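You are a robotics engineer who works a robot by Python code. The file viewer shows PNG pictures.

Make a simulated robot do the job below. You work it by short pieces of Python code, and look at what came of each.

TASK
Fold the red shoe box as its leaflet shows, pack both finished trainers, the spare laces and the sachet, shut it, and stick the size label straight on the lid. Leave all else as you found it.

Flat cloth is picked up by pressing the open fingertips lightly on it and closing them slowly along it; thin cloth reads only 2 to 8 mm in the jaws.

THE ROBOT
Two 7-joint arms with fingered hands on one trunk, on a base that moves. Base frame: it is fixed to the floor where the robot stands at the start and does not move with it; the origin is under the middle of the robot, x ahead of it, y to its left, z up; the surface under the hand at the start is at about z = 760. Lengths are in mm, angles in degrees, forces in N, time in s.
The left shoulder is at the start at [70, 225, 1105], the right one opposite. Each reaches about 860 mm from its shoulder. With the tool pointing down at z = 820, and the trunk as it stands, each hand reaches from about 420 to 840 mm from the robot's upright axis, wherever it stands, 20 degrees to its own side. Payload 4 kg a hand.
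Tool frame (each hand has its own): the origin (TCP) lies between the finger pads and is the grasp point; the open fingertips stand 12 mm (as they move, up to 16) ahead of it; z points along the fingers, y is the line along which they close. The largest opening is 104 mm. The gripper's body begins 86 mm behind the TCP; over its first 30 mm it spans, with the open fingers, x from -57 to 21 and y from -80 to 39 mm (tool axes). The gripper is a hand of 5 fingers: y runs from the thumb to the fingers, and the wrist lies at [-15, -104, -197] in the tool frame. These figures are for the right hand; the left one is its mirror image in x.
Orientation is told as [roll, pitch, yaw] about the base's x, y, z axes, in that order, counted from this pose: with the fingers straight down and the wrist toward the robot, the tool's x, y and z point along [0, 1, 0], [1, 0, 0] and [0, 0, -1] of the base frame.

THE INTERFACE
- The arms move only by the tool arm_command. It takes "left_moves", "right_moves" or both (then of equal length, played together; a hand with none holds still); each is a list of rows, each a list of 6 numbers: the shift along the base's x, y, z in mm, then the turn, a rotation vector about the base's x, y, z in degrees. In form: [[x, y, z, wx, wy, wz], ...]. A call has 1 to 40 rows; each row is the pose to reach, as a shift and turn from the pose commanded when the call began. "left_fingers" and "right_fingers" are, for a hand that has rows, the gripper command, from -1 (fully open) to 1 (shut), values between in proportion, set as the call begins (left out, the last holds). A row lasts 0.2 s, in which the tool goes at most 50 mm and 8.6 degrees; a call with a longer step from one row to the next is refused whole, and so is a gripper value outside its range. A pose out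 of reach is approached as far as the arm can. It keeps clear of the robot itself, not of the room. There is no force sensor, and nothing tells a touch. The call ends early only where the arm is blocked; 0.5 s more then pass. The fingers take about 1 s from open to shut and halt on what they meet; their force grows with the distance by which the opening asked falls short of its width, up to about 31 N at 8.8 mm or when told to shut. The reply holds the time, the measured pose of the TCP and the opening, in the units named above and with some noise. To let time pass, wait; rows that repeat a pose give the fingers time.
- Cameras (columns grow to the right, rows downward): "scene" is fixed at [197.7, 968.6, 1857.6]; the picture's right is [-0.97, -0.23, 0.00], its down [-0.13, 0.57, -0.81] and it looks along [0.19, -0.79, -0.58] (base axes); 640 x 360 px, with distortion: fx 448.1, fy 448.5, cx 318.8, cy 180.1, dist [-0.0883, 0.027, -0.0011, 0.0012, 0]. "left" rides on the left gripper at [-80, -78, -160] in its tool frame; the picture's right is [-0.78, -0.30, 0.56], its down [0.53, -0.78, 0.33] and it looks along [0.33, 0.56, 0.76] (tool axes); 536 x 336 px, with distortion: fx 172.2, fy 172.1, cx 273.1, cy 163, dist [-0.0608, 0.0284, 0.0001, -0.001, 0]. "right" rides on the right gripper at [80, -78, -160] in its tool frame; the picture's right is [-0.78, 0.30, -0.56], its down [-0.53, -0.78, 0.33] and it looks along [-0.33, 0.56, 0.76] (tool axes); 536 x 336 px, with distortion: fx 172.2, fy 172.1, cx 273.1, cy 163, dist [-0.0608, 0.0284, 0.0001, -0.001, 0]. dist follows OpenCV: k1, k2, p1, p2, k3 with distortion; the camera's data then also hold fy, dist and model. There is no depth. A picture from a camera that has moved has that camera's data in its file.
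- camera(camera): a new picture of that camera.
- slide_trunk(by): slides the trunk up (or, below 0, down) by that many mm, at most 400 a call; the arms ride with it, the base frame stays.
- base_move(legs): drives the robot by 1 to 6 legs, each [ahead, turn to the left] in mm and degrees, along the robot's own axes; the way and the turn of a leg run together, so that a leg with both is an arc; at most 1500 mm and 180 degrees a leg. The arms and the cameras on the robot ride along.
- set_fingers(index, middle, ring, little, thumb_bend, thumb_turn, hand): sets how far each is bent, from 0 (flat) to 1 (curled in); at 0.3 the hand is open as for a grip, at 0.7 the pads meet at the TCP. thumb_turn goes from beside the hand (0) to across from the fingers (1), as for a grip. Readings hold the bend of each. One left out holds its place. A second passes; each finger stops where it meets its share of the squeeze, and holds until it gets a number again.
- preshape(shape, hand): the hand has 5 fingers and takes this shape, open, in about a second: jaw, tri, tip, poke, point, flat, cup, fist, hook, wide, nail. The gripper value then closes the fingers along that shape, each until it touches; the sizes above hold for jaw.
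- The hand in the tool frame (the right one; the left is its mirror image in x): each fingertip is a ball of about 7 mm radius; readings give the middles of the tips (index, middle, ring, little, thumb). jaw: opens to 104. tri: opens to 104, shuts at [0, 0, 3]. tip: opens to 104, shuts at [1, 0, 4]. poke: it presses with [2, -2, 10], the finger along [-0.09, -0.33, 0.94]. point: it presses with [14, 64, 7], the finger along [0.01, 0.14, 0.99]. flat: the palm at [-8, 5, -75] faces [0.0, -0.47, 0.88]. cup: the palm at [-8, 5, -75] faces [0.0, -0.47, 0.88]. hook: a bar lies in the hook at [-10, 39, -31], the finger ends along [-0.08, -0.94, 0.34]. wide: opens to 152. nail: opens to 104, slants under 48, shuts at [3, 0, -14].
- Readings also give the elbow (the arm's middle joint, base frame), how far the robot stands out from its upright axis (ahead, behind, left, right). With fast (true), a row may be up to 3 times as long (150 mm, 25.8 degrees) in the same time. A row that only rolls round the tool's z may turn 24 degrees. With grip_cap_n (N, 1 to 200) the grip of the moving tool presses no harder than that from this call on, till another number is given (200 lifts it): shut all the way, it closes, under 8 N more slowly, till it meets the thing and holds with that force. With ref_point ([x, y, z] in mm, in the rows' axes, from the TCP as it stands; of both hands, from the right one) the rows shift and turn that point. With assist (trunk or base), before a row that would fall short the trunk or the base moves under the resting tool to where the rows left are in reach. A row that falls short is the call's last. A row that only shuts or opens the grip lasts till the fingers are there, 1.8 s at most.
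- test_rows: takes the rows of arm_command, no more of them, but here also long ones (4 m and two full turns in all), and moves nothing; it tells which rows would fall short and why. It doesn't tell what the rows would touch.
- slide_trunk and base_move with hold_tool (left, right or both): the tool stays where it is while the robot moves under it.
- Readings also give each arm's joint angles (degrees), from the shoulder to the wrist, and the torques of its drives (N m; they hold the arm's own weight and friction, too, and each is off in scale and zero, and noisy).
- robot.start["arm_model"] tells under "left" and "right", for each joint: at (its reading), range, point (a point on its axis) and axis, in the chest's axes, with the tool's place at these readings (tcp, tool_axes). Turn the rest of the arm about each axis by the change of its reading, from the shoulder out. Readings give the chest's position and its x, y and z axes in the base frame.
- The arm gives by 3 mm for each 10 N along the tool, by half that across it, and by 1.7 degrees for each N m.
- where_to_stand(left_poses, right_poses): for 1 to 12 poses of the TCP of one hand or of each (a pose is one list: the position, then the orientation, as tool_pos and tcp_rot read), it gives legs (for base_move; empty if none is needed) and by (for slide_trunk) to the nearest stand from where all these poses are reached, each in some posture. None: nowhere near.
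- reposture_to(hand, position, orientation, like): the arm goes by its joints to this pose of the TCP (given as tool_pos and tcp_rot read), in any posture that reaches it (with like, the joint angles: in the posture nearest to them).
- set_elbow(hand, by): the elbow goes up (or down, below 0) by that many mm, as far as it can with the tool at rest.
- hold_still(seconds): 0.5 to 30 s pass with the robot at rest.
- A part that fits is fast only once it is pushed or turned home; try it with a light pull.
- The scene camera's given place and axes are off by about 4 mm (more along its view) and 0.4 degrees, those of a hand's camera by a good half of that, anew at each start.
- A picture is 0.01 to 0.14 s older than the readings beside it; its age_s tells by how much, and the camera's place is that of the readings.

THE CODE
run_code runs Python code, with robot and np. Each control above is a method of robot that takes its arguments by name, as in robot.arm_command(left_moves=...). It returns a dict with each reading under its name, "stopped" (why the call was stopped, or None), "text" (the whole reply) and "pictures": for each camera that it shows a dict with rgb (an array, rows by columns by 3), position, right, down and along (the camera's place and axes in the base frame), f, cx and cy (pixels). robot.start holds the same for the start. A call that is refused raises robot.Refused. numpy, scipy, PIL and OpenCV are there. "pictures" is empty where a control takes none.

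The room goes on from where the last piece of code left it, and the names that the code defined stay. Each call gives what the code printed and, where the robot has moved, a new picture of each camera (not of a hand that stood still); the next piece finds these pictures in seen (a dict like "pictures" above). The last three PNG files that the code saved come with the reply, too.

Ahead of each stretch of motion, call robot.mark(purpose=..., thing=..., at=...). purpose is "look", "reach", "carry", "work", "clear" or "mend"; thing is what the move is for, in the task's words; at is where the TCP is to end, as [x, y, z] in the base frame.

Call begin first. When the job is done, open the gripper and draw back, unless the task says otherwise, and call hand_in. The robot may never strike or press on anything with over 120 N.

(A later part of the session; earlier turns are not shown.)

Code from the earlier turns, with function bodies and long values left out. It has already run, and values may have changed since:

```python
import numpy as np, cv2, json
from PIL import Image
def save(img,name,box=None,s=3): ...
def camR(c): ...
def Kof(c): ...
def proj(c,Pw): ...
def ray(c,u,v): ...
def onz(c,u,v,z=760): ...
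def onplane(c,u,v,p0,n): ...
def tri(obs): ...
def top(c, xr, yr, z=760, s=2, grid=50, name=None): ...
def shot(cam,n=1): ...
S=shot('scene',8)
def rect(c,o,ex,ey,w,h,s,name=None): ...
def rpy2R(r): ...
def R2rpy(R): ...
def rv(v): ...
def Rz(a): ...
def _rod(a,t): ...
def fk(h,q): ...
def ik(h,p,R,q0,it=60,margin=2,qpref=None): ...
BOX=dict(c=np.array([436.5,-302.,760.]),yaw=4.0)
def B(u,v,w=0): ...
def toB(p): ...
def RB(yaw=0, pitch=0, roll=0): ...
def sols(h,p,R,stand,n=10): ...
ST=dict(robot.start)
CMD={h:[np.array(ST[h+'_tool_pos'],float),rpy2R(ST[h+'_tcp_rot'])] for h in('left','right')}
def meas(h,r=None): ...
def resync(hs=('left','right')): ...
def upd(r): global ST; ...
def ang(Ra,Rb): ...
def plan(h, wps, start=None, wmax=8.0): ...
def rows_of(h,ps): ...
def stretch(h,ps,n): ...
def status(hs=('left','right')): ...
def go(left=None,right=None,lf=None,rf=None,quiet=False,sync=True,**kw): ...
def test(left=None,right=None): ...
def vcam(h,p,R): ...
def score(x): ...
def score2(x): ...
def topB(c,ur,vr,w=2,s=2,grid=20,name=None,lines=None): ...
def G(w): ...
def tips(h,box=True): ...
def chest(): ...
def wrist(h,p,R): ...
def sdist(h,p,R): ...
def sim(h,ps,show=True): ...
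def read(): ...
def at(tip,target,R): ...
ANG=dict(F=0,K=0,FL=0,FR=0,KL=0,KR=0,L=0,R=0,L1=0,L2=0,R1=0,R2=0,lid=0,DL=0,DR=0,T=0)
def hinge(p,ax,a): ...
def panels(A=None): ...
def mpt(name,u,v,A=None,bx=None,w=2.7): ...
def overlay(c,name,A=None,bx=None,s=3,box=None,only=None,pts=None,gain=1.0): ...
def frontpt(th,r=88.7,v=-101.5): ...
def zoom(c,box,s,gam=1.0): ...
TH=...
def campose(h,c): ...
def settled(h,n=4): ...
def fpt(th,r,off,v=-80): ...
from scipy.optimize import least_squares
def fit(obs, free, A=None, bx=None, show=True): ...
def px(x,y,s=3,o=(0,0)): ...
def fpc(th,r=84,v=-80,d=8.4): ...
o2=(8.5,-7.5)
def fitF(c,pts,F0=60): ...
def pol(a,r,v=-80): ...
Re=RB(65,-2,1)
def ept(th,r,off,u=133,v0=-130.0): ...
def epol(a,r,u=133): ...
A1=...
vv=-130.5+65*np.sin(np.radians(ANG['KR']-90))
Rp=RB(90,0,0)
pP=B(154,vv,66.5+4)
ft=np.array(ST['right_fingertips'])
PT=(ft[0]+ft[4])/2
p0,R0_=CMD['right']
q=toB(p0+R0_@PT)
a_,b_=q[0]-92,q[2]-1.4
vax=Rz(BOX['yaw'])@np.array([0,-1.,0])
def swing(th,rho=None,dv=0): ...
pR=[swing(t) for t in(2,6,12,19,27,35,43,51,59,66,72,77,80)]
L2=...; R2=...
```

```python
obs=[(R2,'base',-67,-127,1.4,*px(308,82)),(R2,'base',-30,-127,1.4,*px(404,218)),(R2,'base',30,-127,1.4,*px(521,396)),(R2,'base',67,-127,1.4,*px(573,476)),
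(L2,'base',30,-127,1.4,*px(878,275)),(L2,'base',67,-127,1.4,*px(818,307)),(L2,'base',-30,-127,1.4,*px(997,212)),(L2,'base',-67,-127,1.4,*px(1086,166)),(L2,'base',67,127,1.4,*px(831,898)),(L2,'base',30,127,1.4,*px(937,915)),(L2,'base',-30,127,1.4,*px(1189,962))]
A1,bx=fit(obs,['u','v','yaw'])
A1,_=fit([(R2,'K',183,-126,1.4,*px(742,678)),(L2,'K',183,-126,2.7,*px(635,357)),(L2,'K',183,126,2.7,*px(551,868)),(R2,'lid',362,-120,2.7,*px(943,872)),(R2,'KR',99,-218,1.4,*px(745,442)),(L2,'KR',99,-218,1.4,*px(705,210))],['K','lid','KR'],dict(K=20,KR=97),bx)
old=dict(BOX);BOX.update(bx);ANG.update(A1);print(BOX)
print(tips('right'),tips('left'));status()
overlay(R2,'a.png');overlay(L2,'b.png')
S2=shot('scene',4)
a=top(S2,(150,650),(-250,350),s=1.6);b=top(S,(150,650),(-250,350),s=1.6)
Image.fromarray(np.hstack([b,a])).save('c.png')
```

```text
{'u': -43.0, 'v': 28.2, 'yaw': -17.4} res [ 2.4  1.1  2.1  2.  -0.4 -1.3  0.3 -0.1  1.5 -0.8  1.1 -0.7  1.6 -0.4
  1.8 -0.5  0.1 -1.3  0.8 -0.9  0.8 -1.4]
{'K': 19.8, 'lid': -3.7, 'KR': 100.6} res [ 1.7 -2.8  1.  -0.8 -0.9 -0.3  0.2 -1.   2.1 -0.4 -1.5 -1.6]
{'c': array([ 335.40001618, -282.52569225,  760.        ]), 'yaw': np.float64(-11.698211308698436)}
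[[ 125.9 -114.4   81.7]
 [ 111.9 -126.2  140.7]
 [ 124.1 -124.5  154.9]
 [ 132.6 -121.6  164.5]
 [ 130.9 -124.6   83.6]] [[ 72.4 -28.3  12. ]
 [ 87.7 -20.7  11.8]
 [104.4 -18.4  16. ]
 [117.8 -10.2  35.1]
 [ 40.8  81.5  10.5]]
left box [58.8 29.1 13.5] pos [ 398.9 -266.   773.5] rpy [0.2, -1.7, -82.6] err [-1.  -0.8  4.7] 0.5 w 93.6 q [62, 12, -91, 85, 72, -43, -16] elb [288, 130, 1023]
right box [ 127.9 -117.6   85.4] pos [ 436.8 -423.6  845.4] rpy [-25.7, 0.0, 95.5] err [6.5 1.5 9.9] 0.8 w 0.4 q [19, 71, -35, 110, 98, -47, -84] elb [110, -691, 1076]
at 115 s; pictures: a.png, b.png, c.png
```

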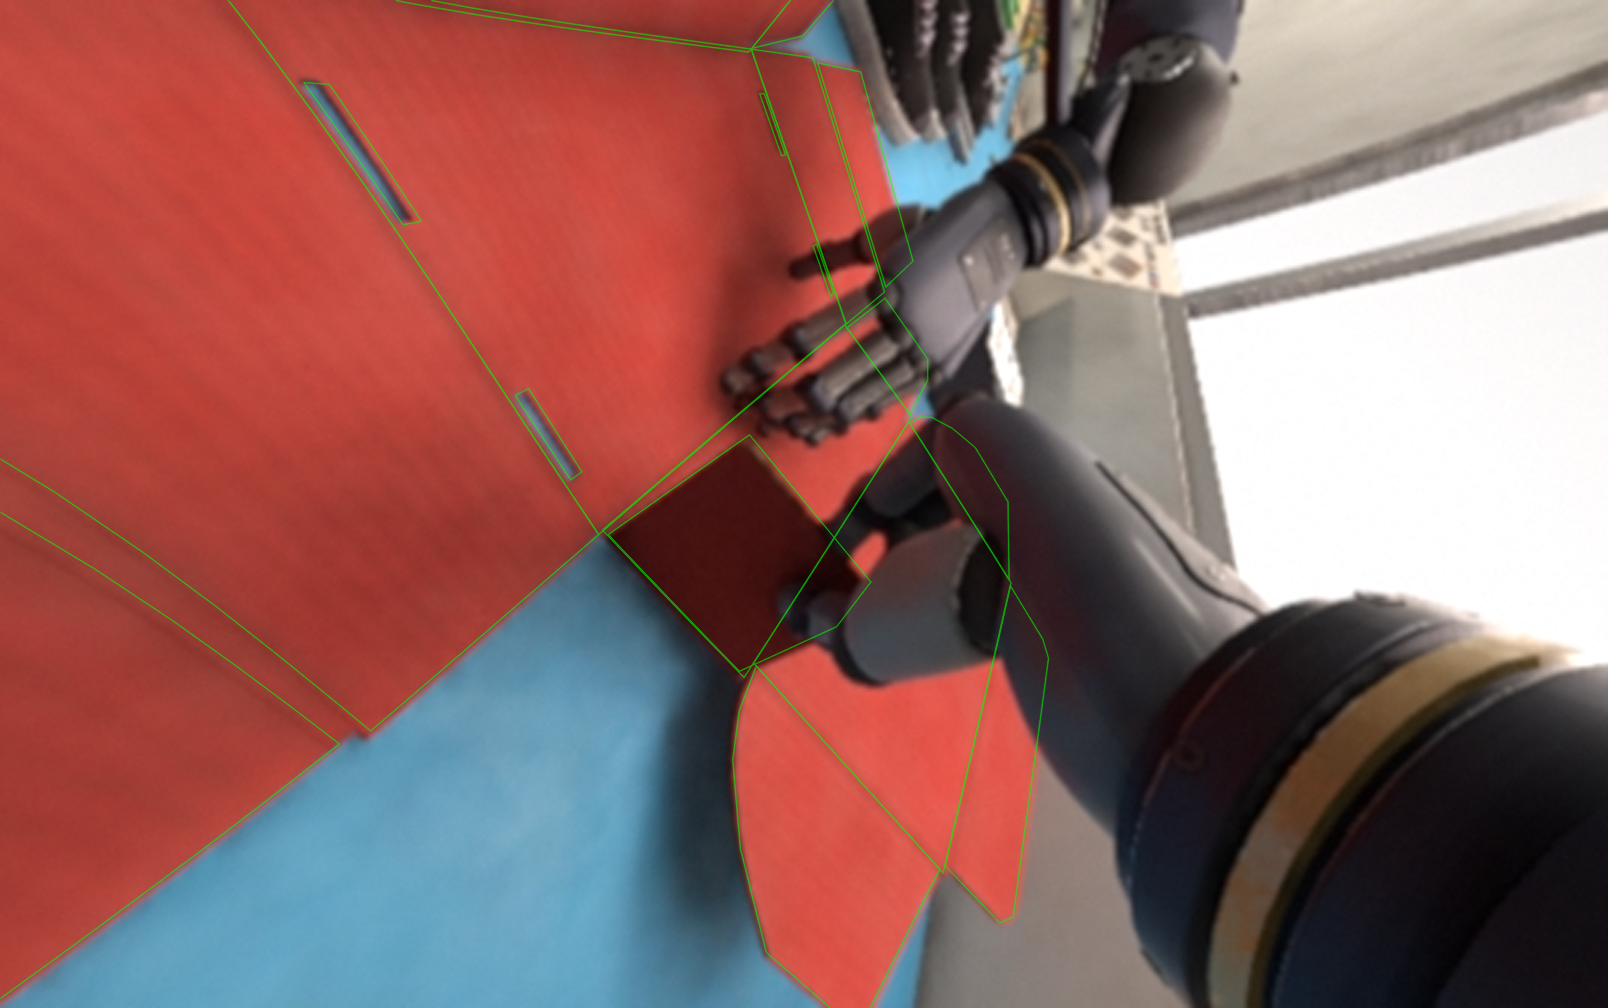

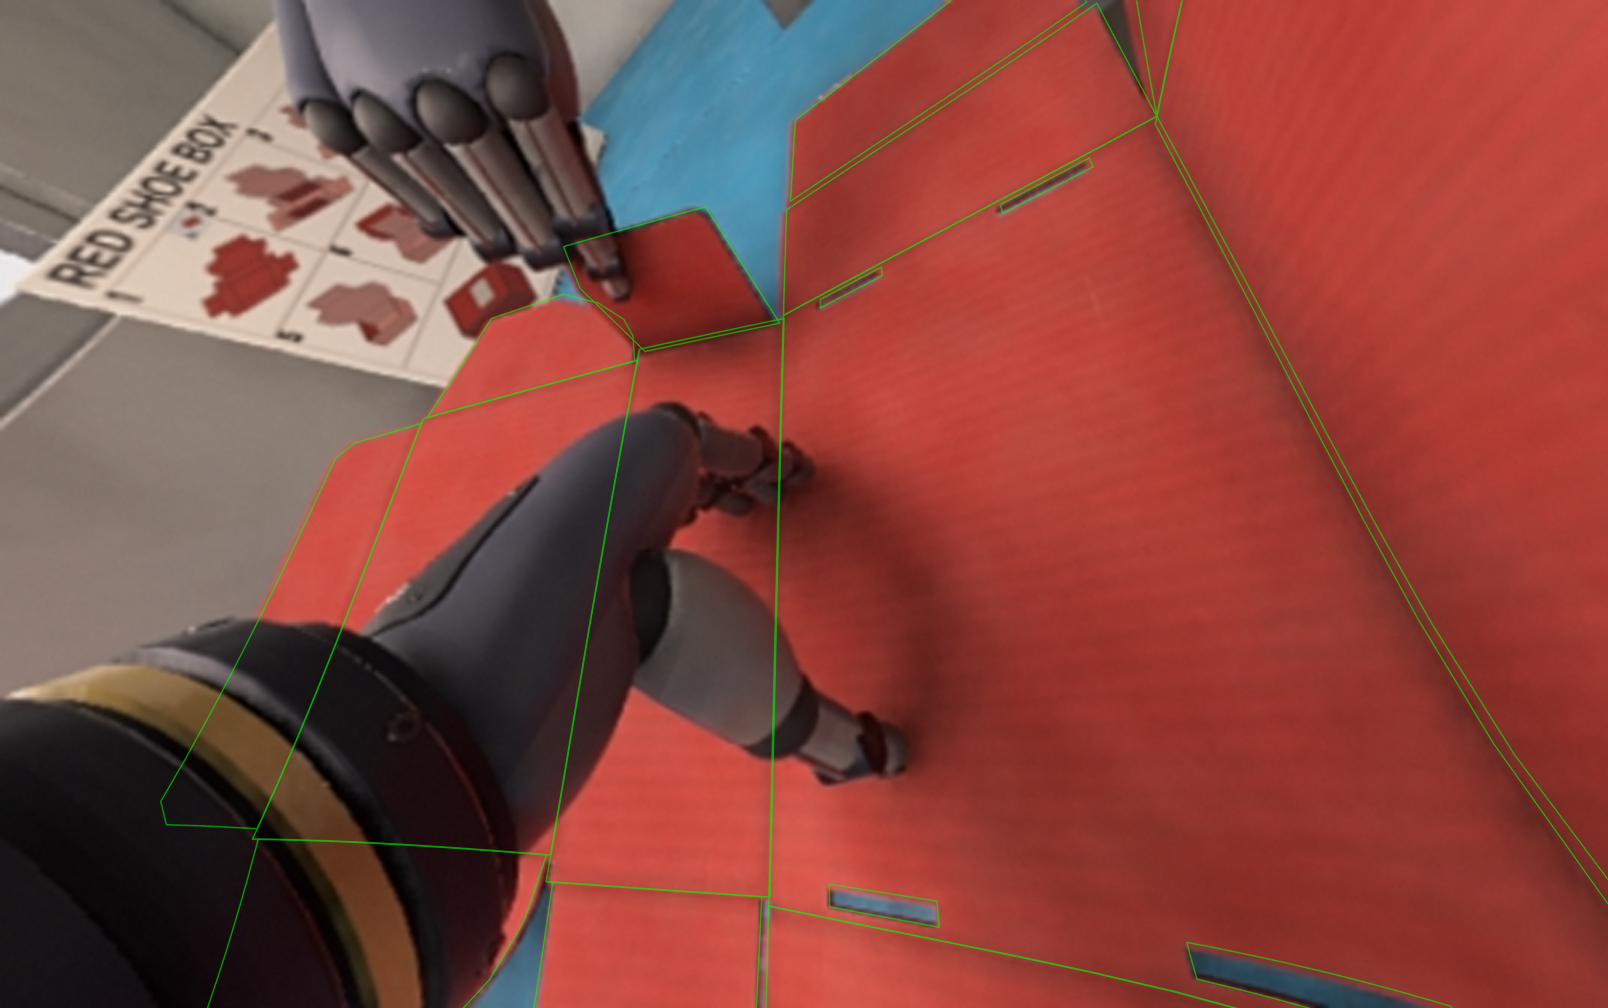

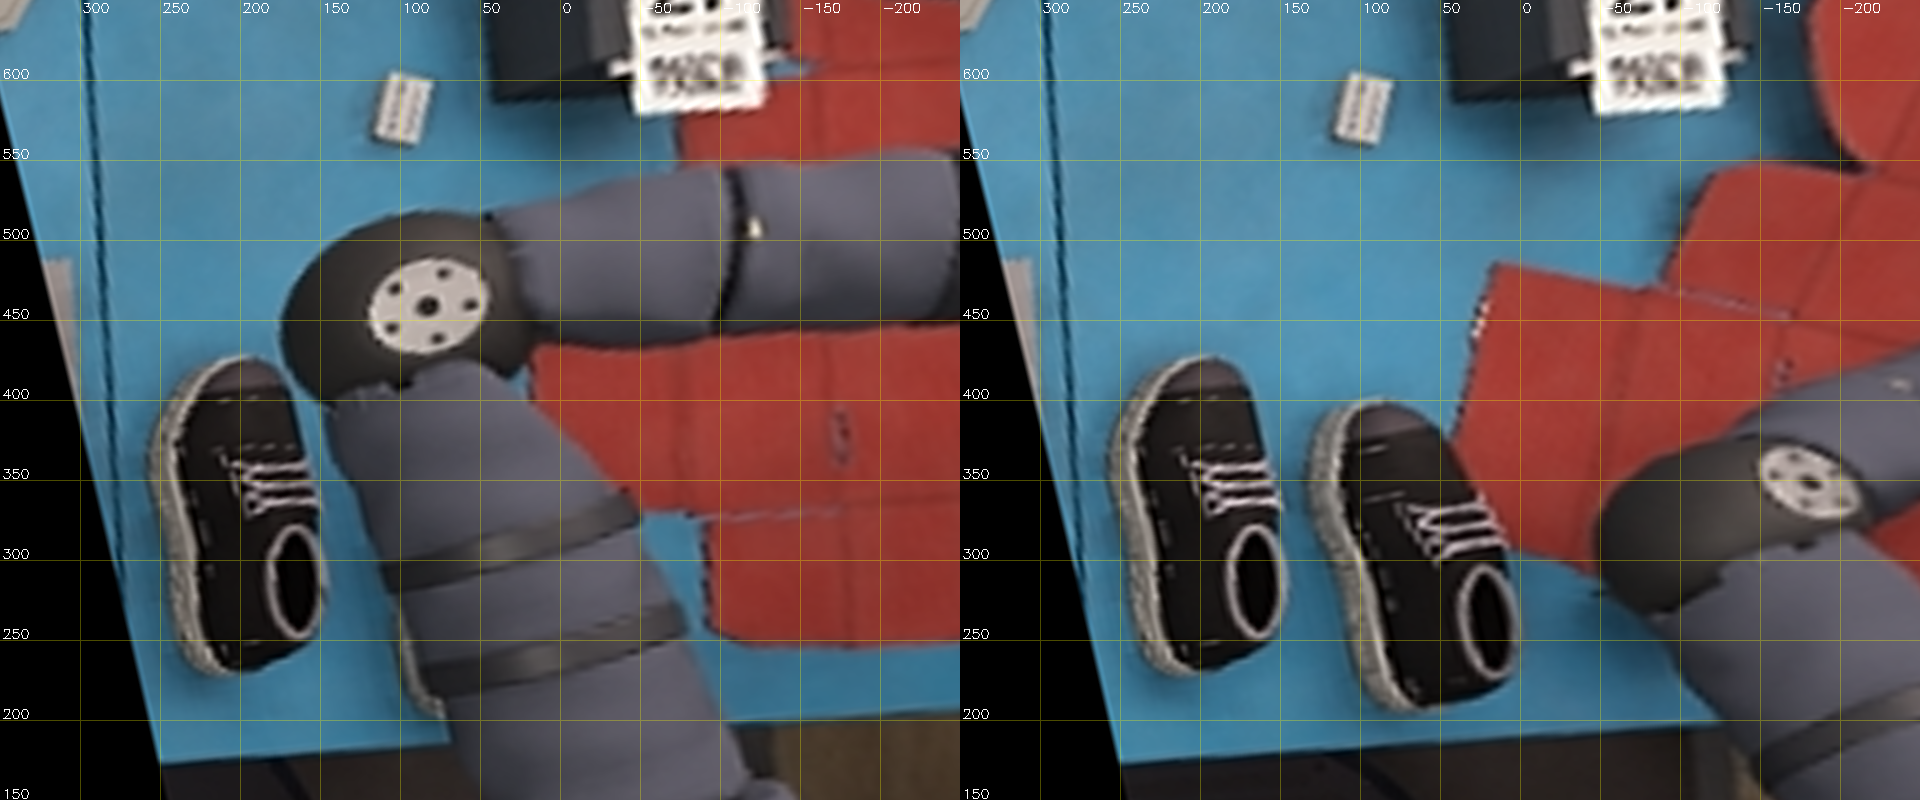

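```python
pr,Rr=meas('right');Rr=CMD['right'][1]
Rb=Rz(BOX['yaw'])
dR=Rb@np.array([56,8,0.]);dL=Rb@np.array([10,-10,0.])
pR=[((pr+CMD['right'][0])/2,Rr),(pr+[0,0,-1],Rr)]+[(pr+[0,0,-1]+dR*s,Rr) for s in(.08,.2,.35,.5,.65,.8,.92,1)]
p0,R0_=CMD['left']
pL=[(p0+[0,0,.7],R0_),(p0+[0,0,1.4],R0_)]+[(p0+[0,0,1.4]+dL*s,R0_) for s in(.08,.2,.35,.5,.65,.8,.92,1)]
robot.mark(purpose='mend',thing='red shoe box blank',at=pR[-1][0].round().tolist())
go(pL,pR)
R2=shot('right',1);L2=shot('left',1)
bx=dict(c=np.array([358,-305,760.]),yaw=3.)
overlay(R2,'a.png',bx=bx);overlay(L2,'b.png',bx=bx)
```

```text
left box [71.7 19.6 14.8] pos [ 409.6 -277.9  774.8] rpy [0.4, -1.9, -82.0] err [ 1.9 -0.3  4.6] 1.0 w 98.5 q [62, 9, -90, 82, 73, -43, -17] elb [294, 116, 1024]
right box [ 184.3 -108.6   84.6] pos [ 493.9 -426.2  844.6] rpy [-24.6, -0.2, 96.1] err [0.4 1.  0.2] 0.5 w 0.5 q [30, 61, -36, 97, 96, -58, -87] elb [151, -662, 1040]
at 117 s; pictures: scene, right, left, a.png, b.png
```

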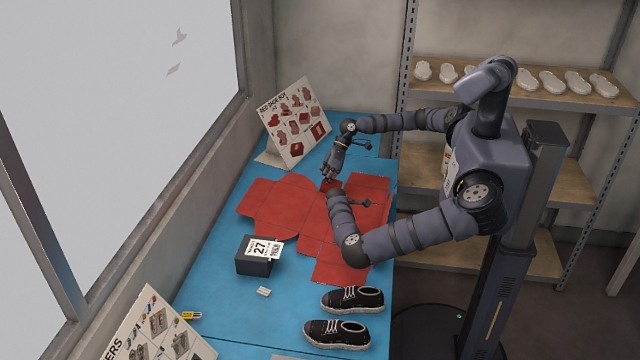

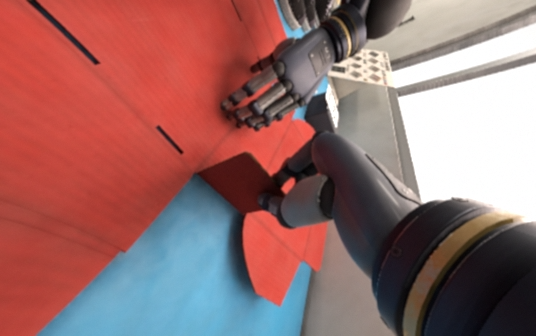

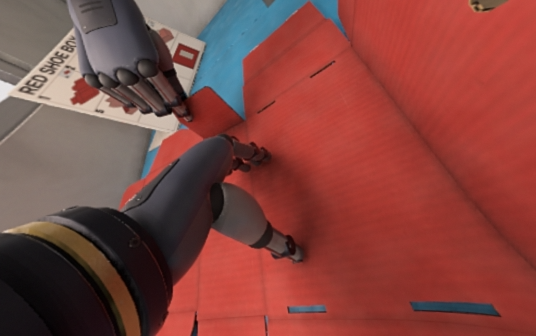

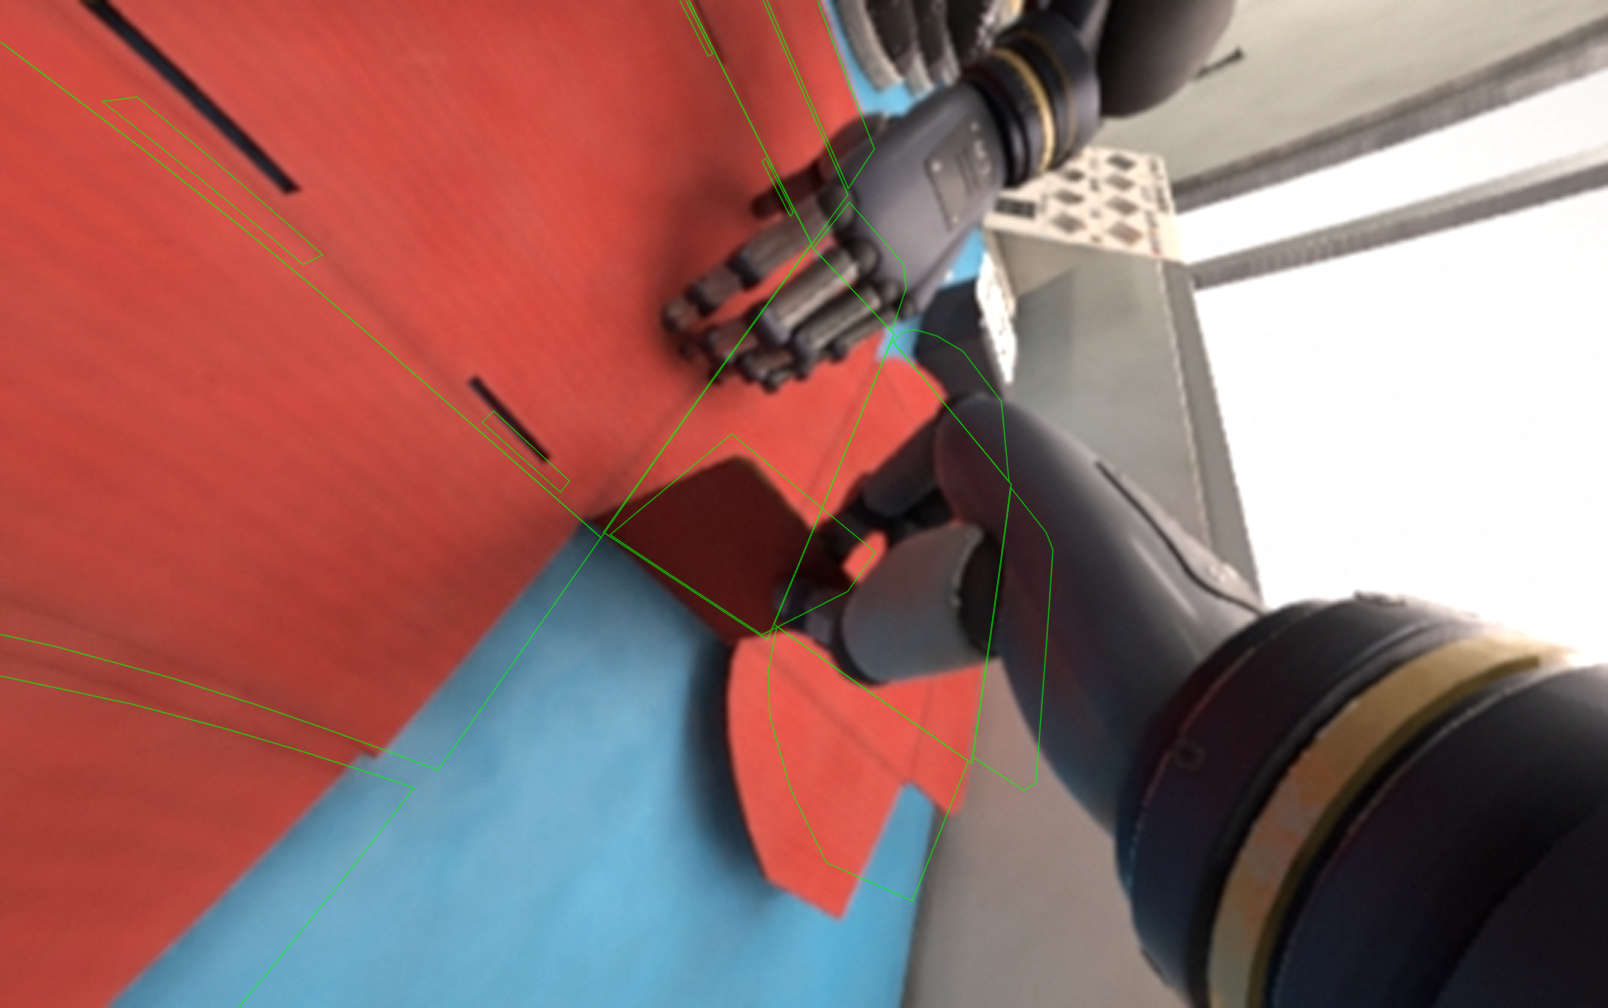

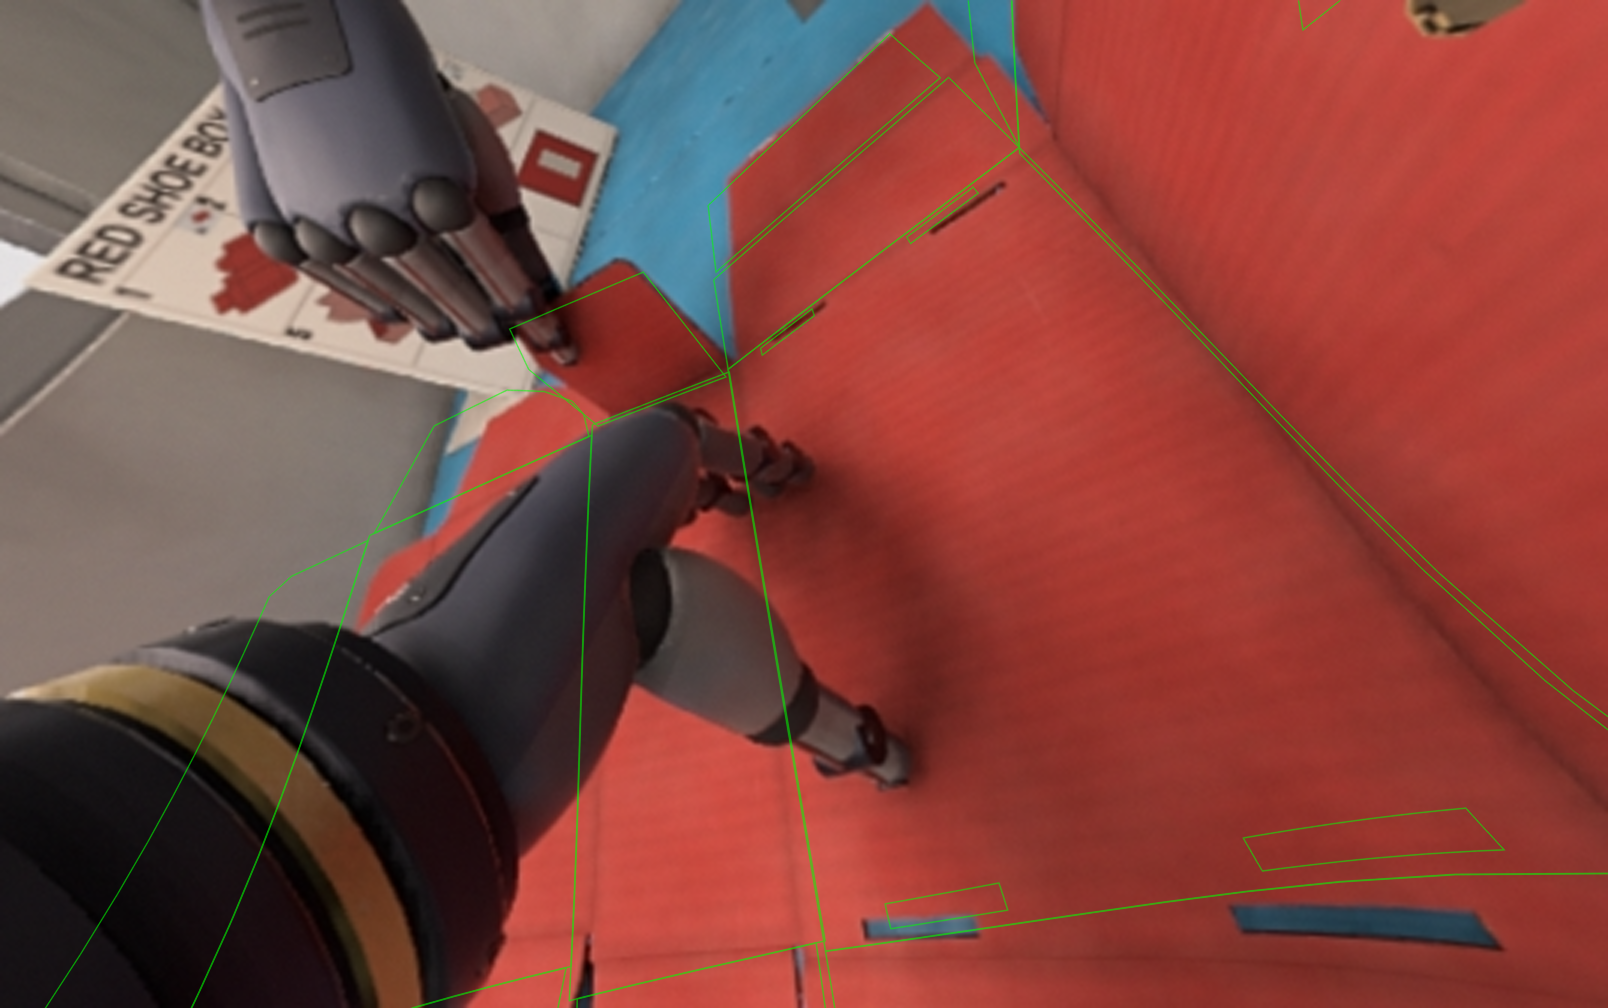

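```python
def RX(b): return Rz(b['yaw'])@rv([b.get('rx',0),b.get('ry',0),0])
def fit(obs,free,A=None,bx=None,show=True):
    A0={**ANG,**(A or {})};b0=bx or BOX;G_=('u','v','w','yaw','rx','ry')
    def unpack(x):
        A1=dict(A0);b=dict(b0);b['c']=b0['c'].copy()
        for k,val in zip(free,x):
            if k in 'uvw' and len(k)==1: b['c']=b['c']+Rz(b0['yaw'])[:,'uvw'.index(k)]*val
            elif k in G_: b[k]=b0.get(k,0)+val
            else: A1[k]=val
        return A1,b
    def f(x):
        A1,b=unpack(x);pn=panels(A1);o=[];Rx=RX(b)
        W=lambda n,u,v,w:b['c']+Rx@(pn[n][0]@np.array([u,v,w,1]))[:3]
        for c,n,u,v,w,px,py in obs:
            if v is None:
                a=W(n,u[0],u[1],w)-c['position'];d=W(n,u[2],u[3],w)-c['position'];nn=np.cross(a,d);nn/=np.linalg.norm(nn);o.append(nn@ray(c,px,py)*c['f'])
            else: o+=list(np.nan_to_num(proj(c,W(n,u,v,w))-[px,py],nan=500))
        return np.array(o)
    s=least_squares(f,[0 if k in G_ else A0[k] for k in free])
    A1,b=unpack(s.x)
    if show: print(dict(zip(free,s.x.round(1).tolist())),'c',b['c'].round(1),'yaw',round(b['yaw'],1),'res',s.fun.round(1))
    return A1,b
def overlay(c,name,A=None,bx=None,s=3,box=None,only=None,pts=None,gain=1.0):
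    bx=bx or BOX;im=cv2.resize(np.clip(c['rgb']*gain,0,255).astype(np.uint8),None,fx=s,fy=s,interpolation=cv2.INTER_CUBIC);ov=im.copy()
    for n,(M,pl) in panels(A).items():
        if only is not None and not any(n==k or (k=='base' and n.startswith('slot')) for k in only): continue
        q=np.array([[a,b,1.4,1] for a,b in pl+pl[:1]])@M.T
        q=np.concatenate([np.linspace(q[i,:3],q[i+1,:3],12) for i in range(len(q)-1)])
        uv=proj(c,bx['c']+q@RX(bx).T);uv=(uv+.5)*s-.5
        for a,b in zip(uv[:-1],uv[1:]):
            if np.isfinite(a).all() and np.isfinite(b).all() and np.abs(np.r_[a,b]).max()<5000: cv2.line(ov,tuple((a*8).astype(int)),tuple((b*8).astype(int)),(0,255,0),1,cv2.LINE_AA,3)
    for p in (pts if pts is not None else []):
        a=(proj(c,p)+.5)*s-.5
        if np.isfinite(a).all(): cv2.circle(ov,tuple(a.astype(int)),4,(255,255,0),1)
    im=cv2.addWeighted(im,.4,ov,.6,0)
    if box: im=im[box[1]*s:box[3]*s,box[0]*s:box[2]*s]
    Image.fromarray(im).save(name)
obs=[(R2,'base',-30,-127,1.4,*px(292,190)),(R2,'base',30,-127,1.4,*px(473,378)),(R2,'base',67,-127,1.4,*px(547,461)),(R2,'R',92,-225,1.4,*px(376,757)),
(L2,'base',30,-127,1.4,*px(824,305)),(L2,'base',67,-127,1.4,*px(773,341)),(L2,'base',-30,-127,1.4,*px(931,233)),(L2,'base',-67,-127,1.4,*px(1004,184)),(L2,'base',67,127,1.4,*px(865,928)),(L2,'base',30,127,1.4,*px(977,927)),(L2,'base',-30,127,1.4,*px(1236,919)),(L2,'base',-67,127,1.4,*px(1490,931))]
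A1,bx=fit(obs,['u','v','w','yaw','rx','ry'])
A1,_=fit([(R2,'K',183,-126,1.4,*px(735,648)),(L2,'K',183,126,2.7,*px(588,945)),(R2,'lid',362,-120,2.7,*px(908,783)),(R2,'KR',99,-218,1.4,*px(742,457)),(L2,'KR',99,-218,1.4,*px(626,260))],['K','lid','KR'],dict(K=10,KR=97),bx)
print(ST['right_fingertips'],ST['left_joint torques'],ST['right_joint torques'])
overlay(R2,'a.png',A1,bx)
```

```text
{'u': 23.3, 'v': -10.7, 'w': 3.5, 'yaw': 9.8, 'rx': -0.4, 'ry': -0.3} c [ 356.1 -297.7  763.5] yaw -1.9 res [ 3.2  2.  -0.1 -0.4  0.4 -0.8  0.4 -3.4  2.1 -1.8  0.6 -1.4  1.2 -0.9
  1.8 -1.  -1.5 -0.6 -0.4 -1.6 -0.6 -1.1  0.8 -0.9]
{'K': 9.7, 'lid': -2.9, 'KR': 95.2} c [ 356.1 -297.7  763.5] yaw -1.9 res [ 0.6 -4.4 -2.3 -1.   0.  -0.1  2.7 -0.2 -2.3 -2.5]
[[2.5, 3.6, 2.9], [-7.9, -3.5, -57.6], [-24.6, -4.5, -66.6], [-36.9, -4.6, -71.9], [2.0, -8.3, 1.6]] [12.61, -2.85, 4.4, 1.77, 0.44, -0.27, -0.13] [12.74, 7.75, 12.52, 3.13, 0.67, 1.24, -0.04]
at 117 s; pictures: a.png
```

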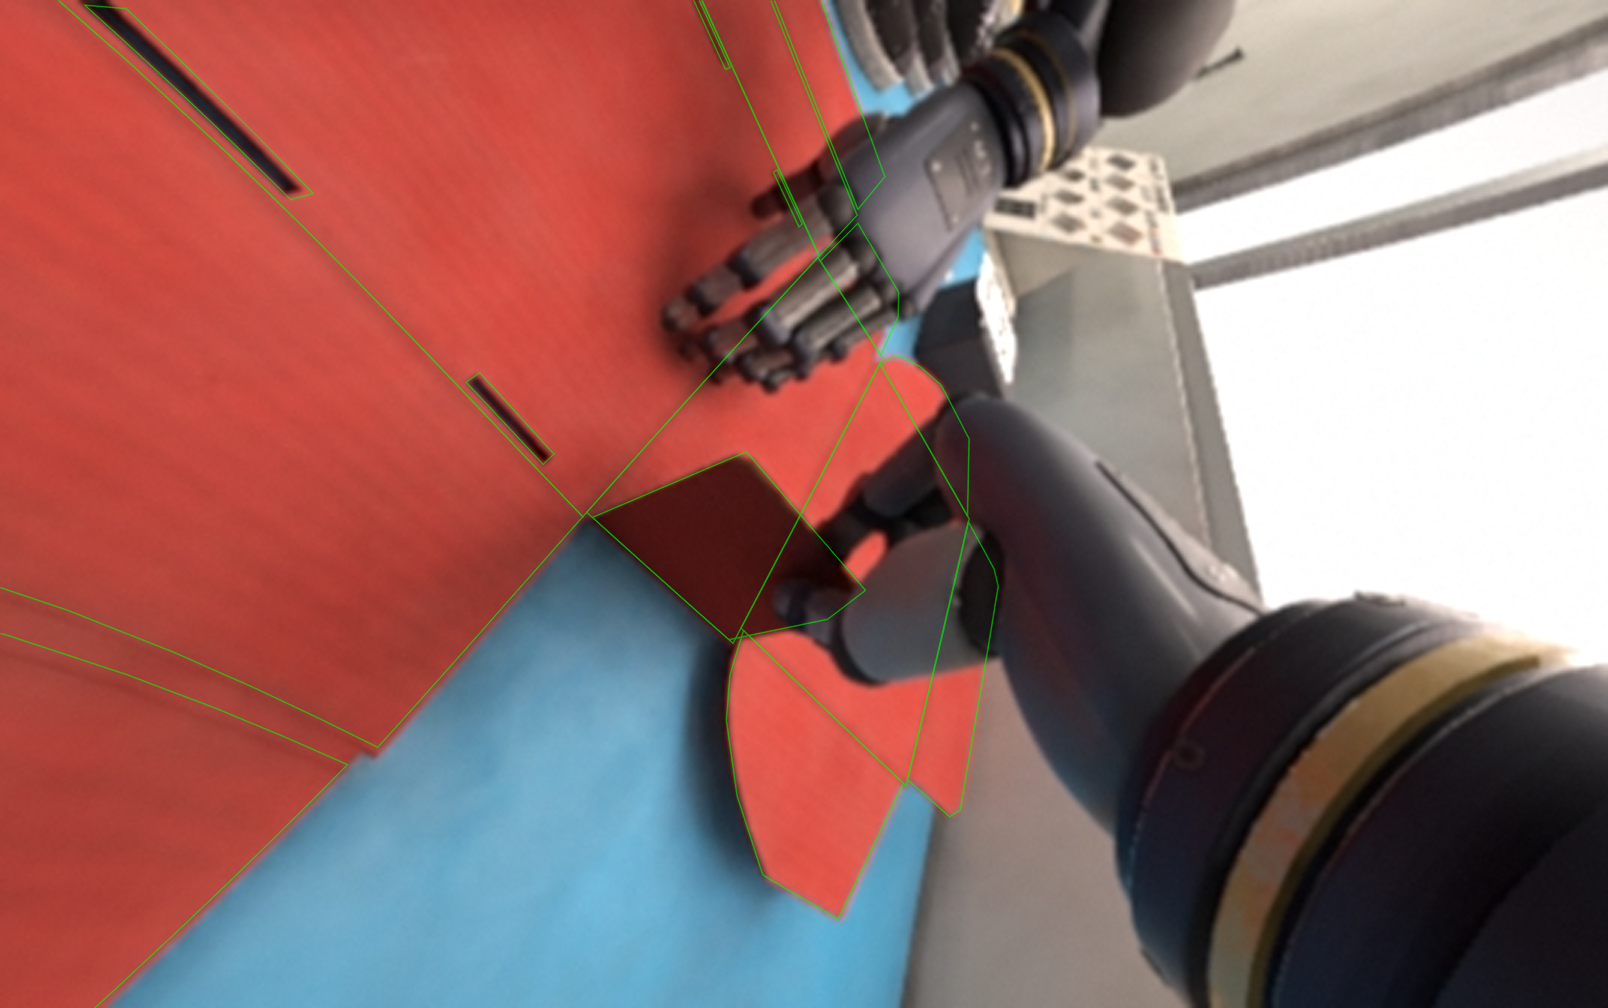

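```python
BOX.update(c=np.array([356.,-297.7,760.]),yaw=-1.9);ANG.update(K=7,lid=-3,KR=97)
vax=Rz(BOX['yaw'])@np.array([0,-1.,0])
p0,R0_=CMD['right']
robot.mark(purpose='mend',thing='back right ear of the red shoe box',at=B(146,-123,76).round().tolist())
go(right=[(p0+[0,0,-4],R0_),(p0+[0,0,-7],R0_)],quiet=True)
Rg=rv(vax*-27)@RB(90)
PT=np.array([1.3,-2,2.5])
pR=[tuple(CMD['right'])]*2+plan('right',[(B(146,-123,74)-Rg@PT,Rg,20)])
RL=RB(-88,1.2);pl=CMD['left'][0]
pL=plan('left',[(pl+[0,0,14],None,14),(B(-2,36,22),RL,16),(B(-2,36,14),RL,8),(B(-2,36,7.5),RL,4)])
r=test(pL,pR)
if 'fall short' not in r['text']:
    go(pL,pR,rf=G(34))
    R2=shot('right',1);L2=shot('left',1);overlay(R2,'a.png');overlay(L2,'b.png');print(tips('right'))
```

```text
every row is in reach
left fingertips at the last pose, as now bent (base frame): [[350.0, -320.0, 767.0], [366.0, -319.0, 766.0], [384.0, -322.0, 770.0], [399.0, -318.0, 789.0], [355.0, -203.0, 765.0]]
right fingertips at the last pose, as now bent (base frame): [[497.0, -418.0, 833.0], [533.0, -427.0, 884.0], [552.0, -429.0, 883.0], [565.0, -430.0, 882.0], [498.0, -430.0, 834.0]]
left box [-0.9 34.8 12.1] pos [ 356.3 -262.9  772.1] rpy [0.4, -2.0, -89.4] err [ 1.1 -1.2  4.6] 1.0 w 95.9 q [61, 14, -93, 92, 72, -44, -18] elb [280, 141, 1022]
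right box [ 148.  -119.1   75.1] pos [ 500.  -421.6  835.1] rpy [26.9, 0.0, 88.2] err [-0.3  1.9 -0.5] 0.1 w 35.5 q [58, 34, -50, 44, 99, -102, -71] elb [290, -542, 1044]
[[ 145.5  -94.2   72.3]
 [ 178.2 -122.9  114.5]
 [ 195.2 -126.4  113.9]
 [ 207.6 -126.5  114.3]
 [ 147.1 -144.5   72.7]]
at 122 s; pictures: scene, right, left, a.png, b.png
```

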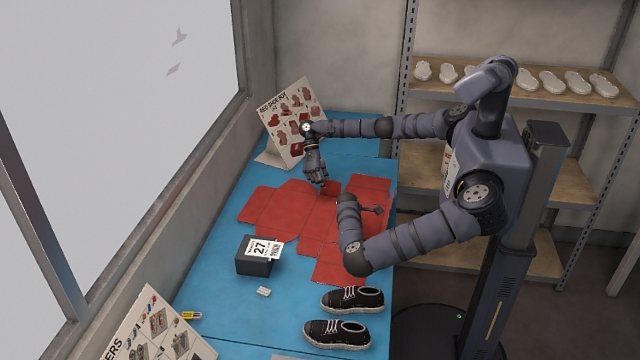

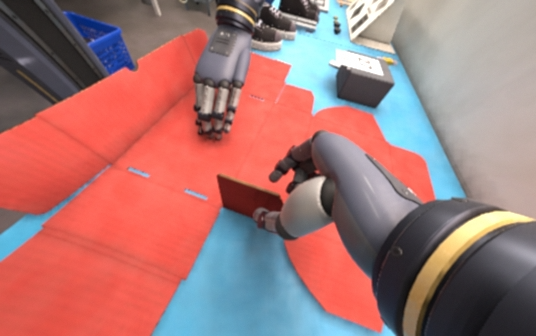

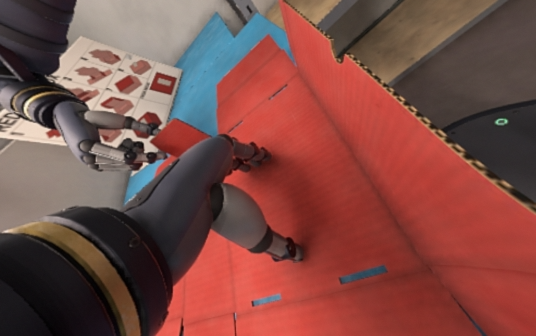

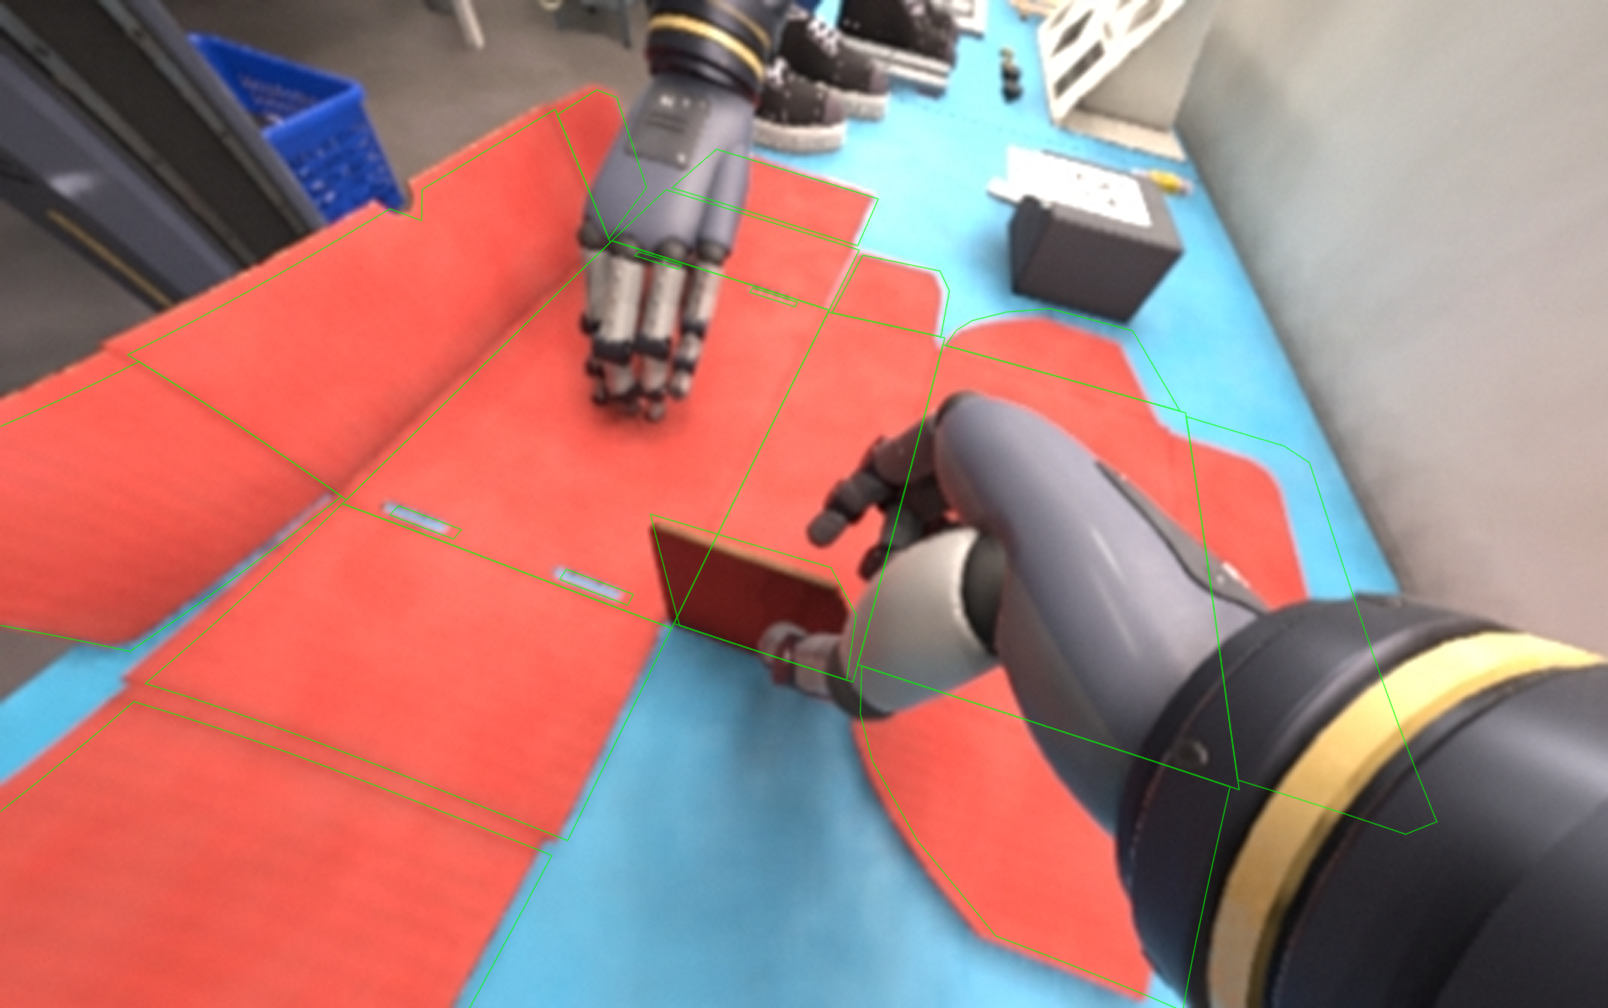

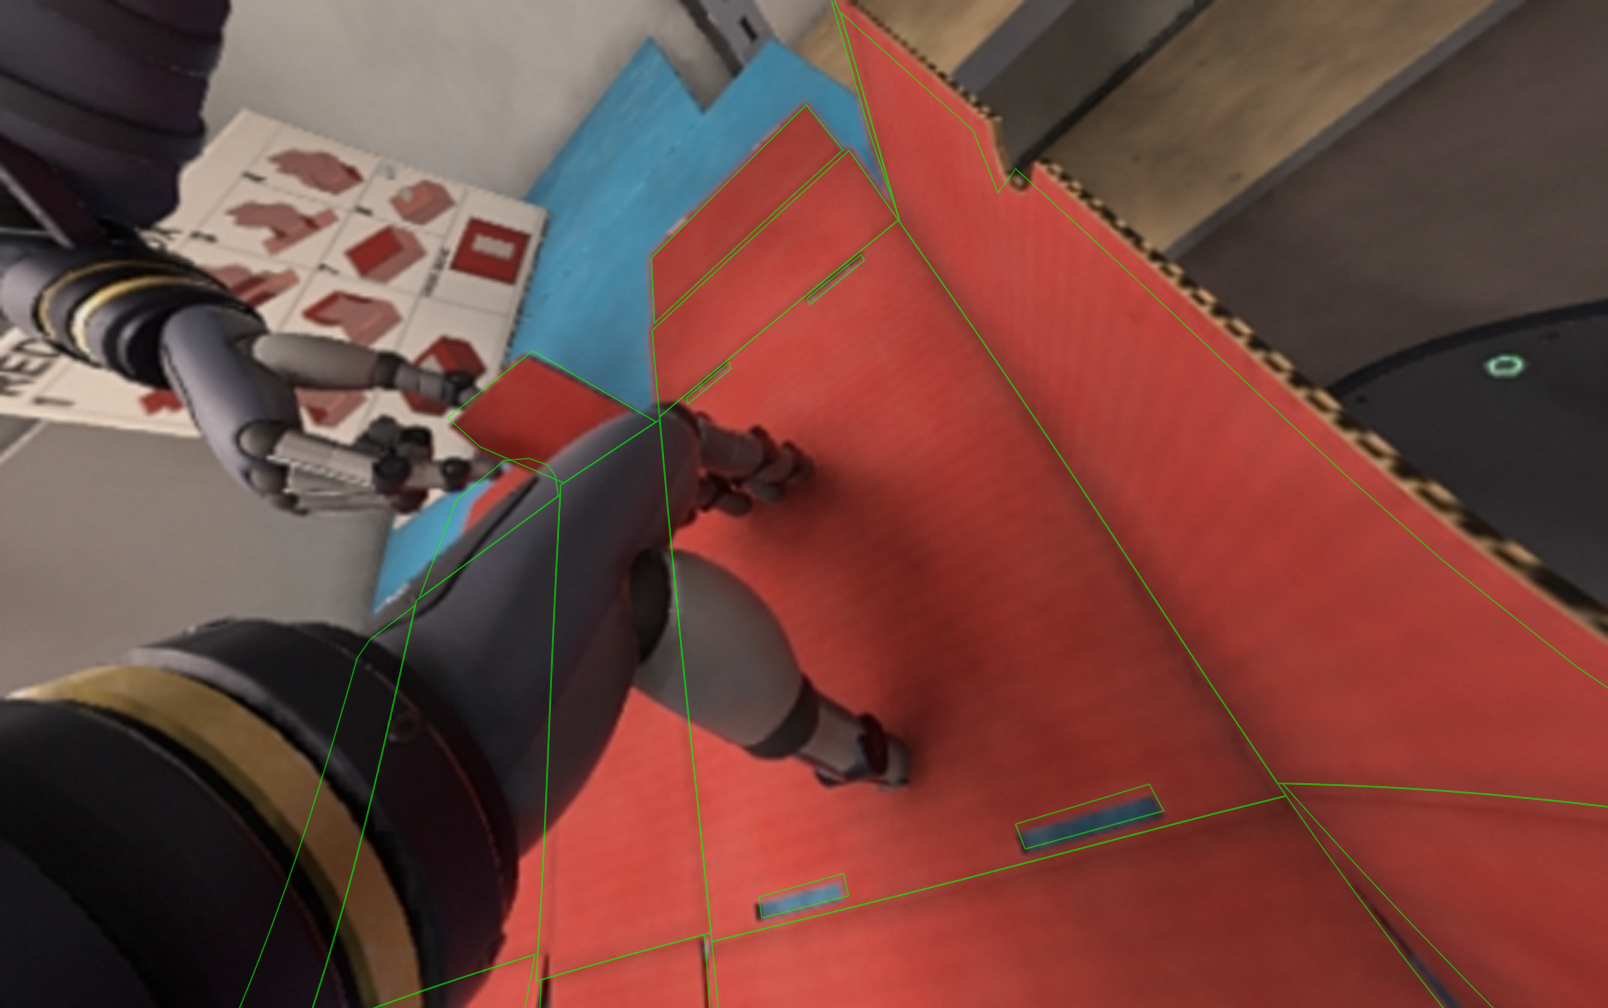

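```python
BOX['c']=B(-1.2,0.5,0);ANG.update(K=4,F=72)
p0,R0_=CMD['right'];p0=p0+Rz(BOX['yaw'])@np.array([1,-1.5,-1.5])
robot.mark(purpose='work',thing='back wall of the red shoe box',at=B(42,-121,72).round().tolist())
go(right=[(p0,R0_)],rf=1,grip_cap_n=200);print(ST['right_fingertips'])
HK=B(92,0,1.4)
def rig(th,p0=p0,R0_=R0_): Q=rv(vax*th);return (HK+Q@(p0-HK),Q@R0_)
pR=[rig(t) for t in(2,6,12,18,24,30)]
go(right=pR)
R2=shot('right',1);overlay(R2,'a.png',dict(K=34))
```

```text
right box [ 150.4 -122.7   74.5] pos [ 501.1 -424.8  834.5] rpy [26.8, -0.1, 88.2] err [-0.1  0.3  0.4] 0.2 w 23.2 q [58, 34, -50, 43, 98, -103, -71] elb [291, -541, 1042]
[[0.6, 18.9, 4.3], [-9.5, -4.5, -46.5], [-24.5, -7.4, -55.9], [-35.4, -7.5, -61.9], [0.2, -17.1, 3.2]]
right box [ 107.  -122.6   91.2] pos [ 457.7 -423.2  851.2] rpy [-2.9, 0.1, 88.0] err [ 0.7  0.4 -2.4] 0.2 w 0.0 q [37, 59, -41, 94, 98, -72, -66] elb [177, -653, 1048]
at 125 s; pictures: scene, right, a.png
```

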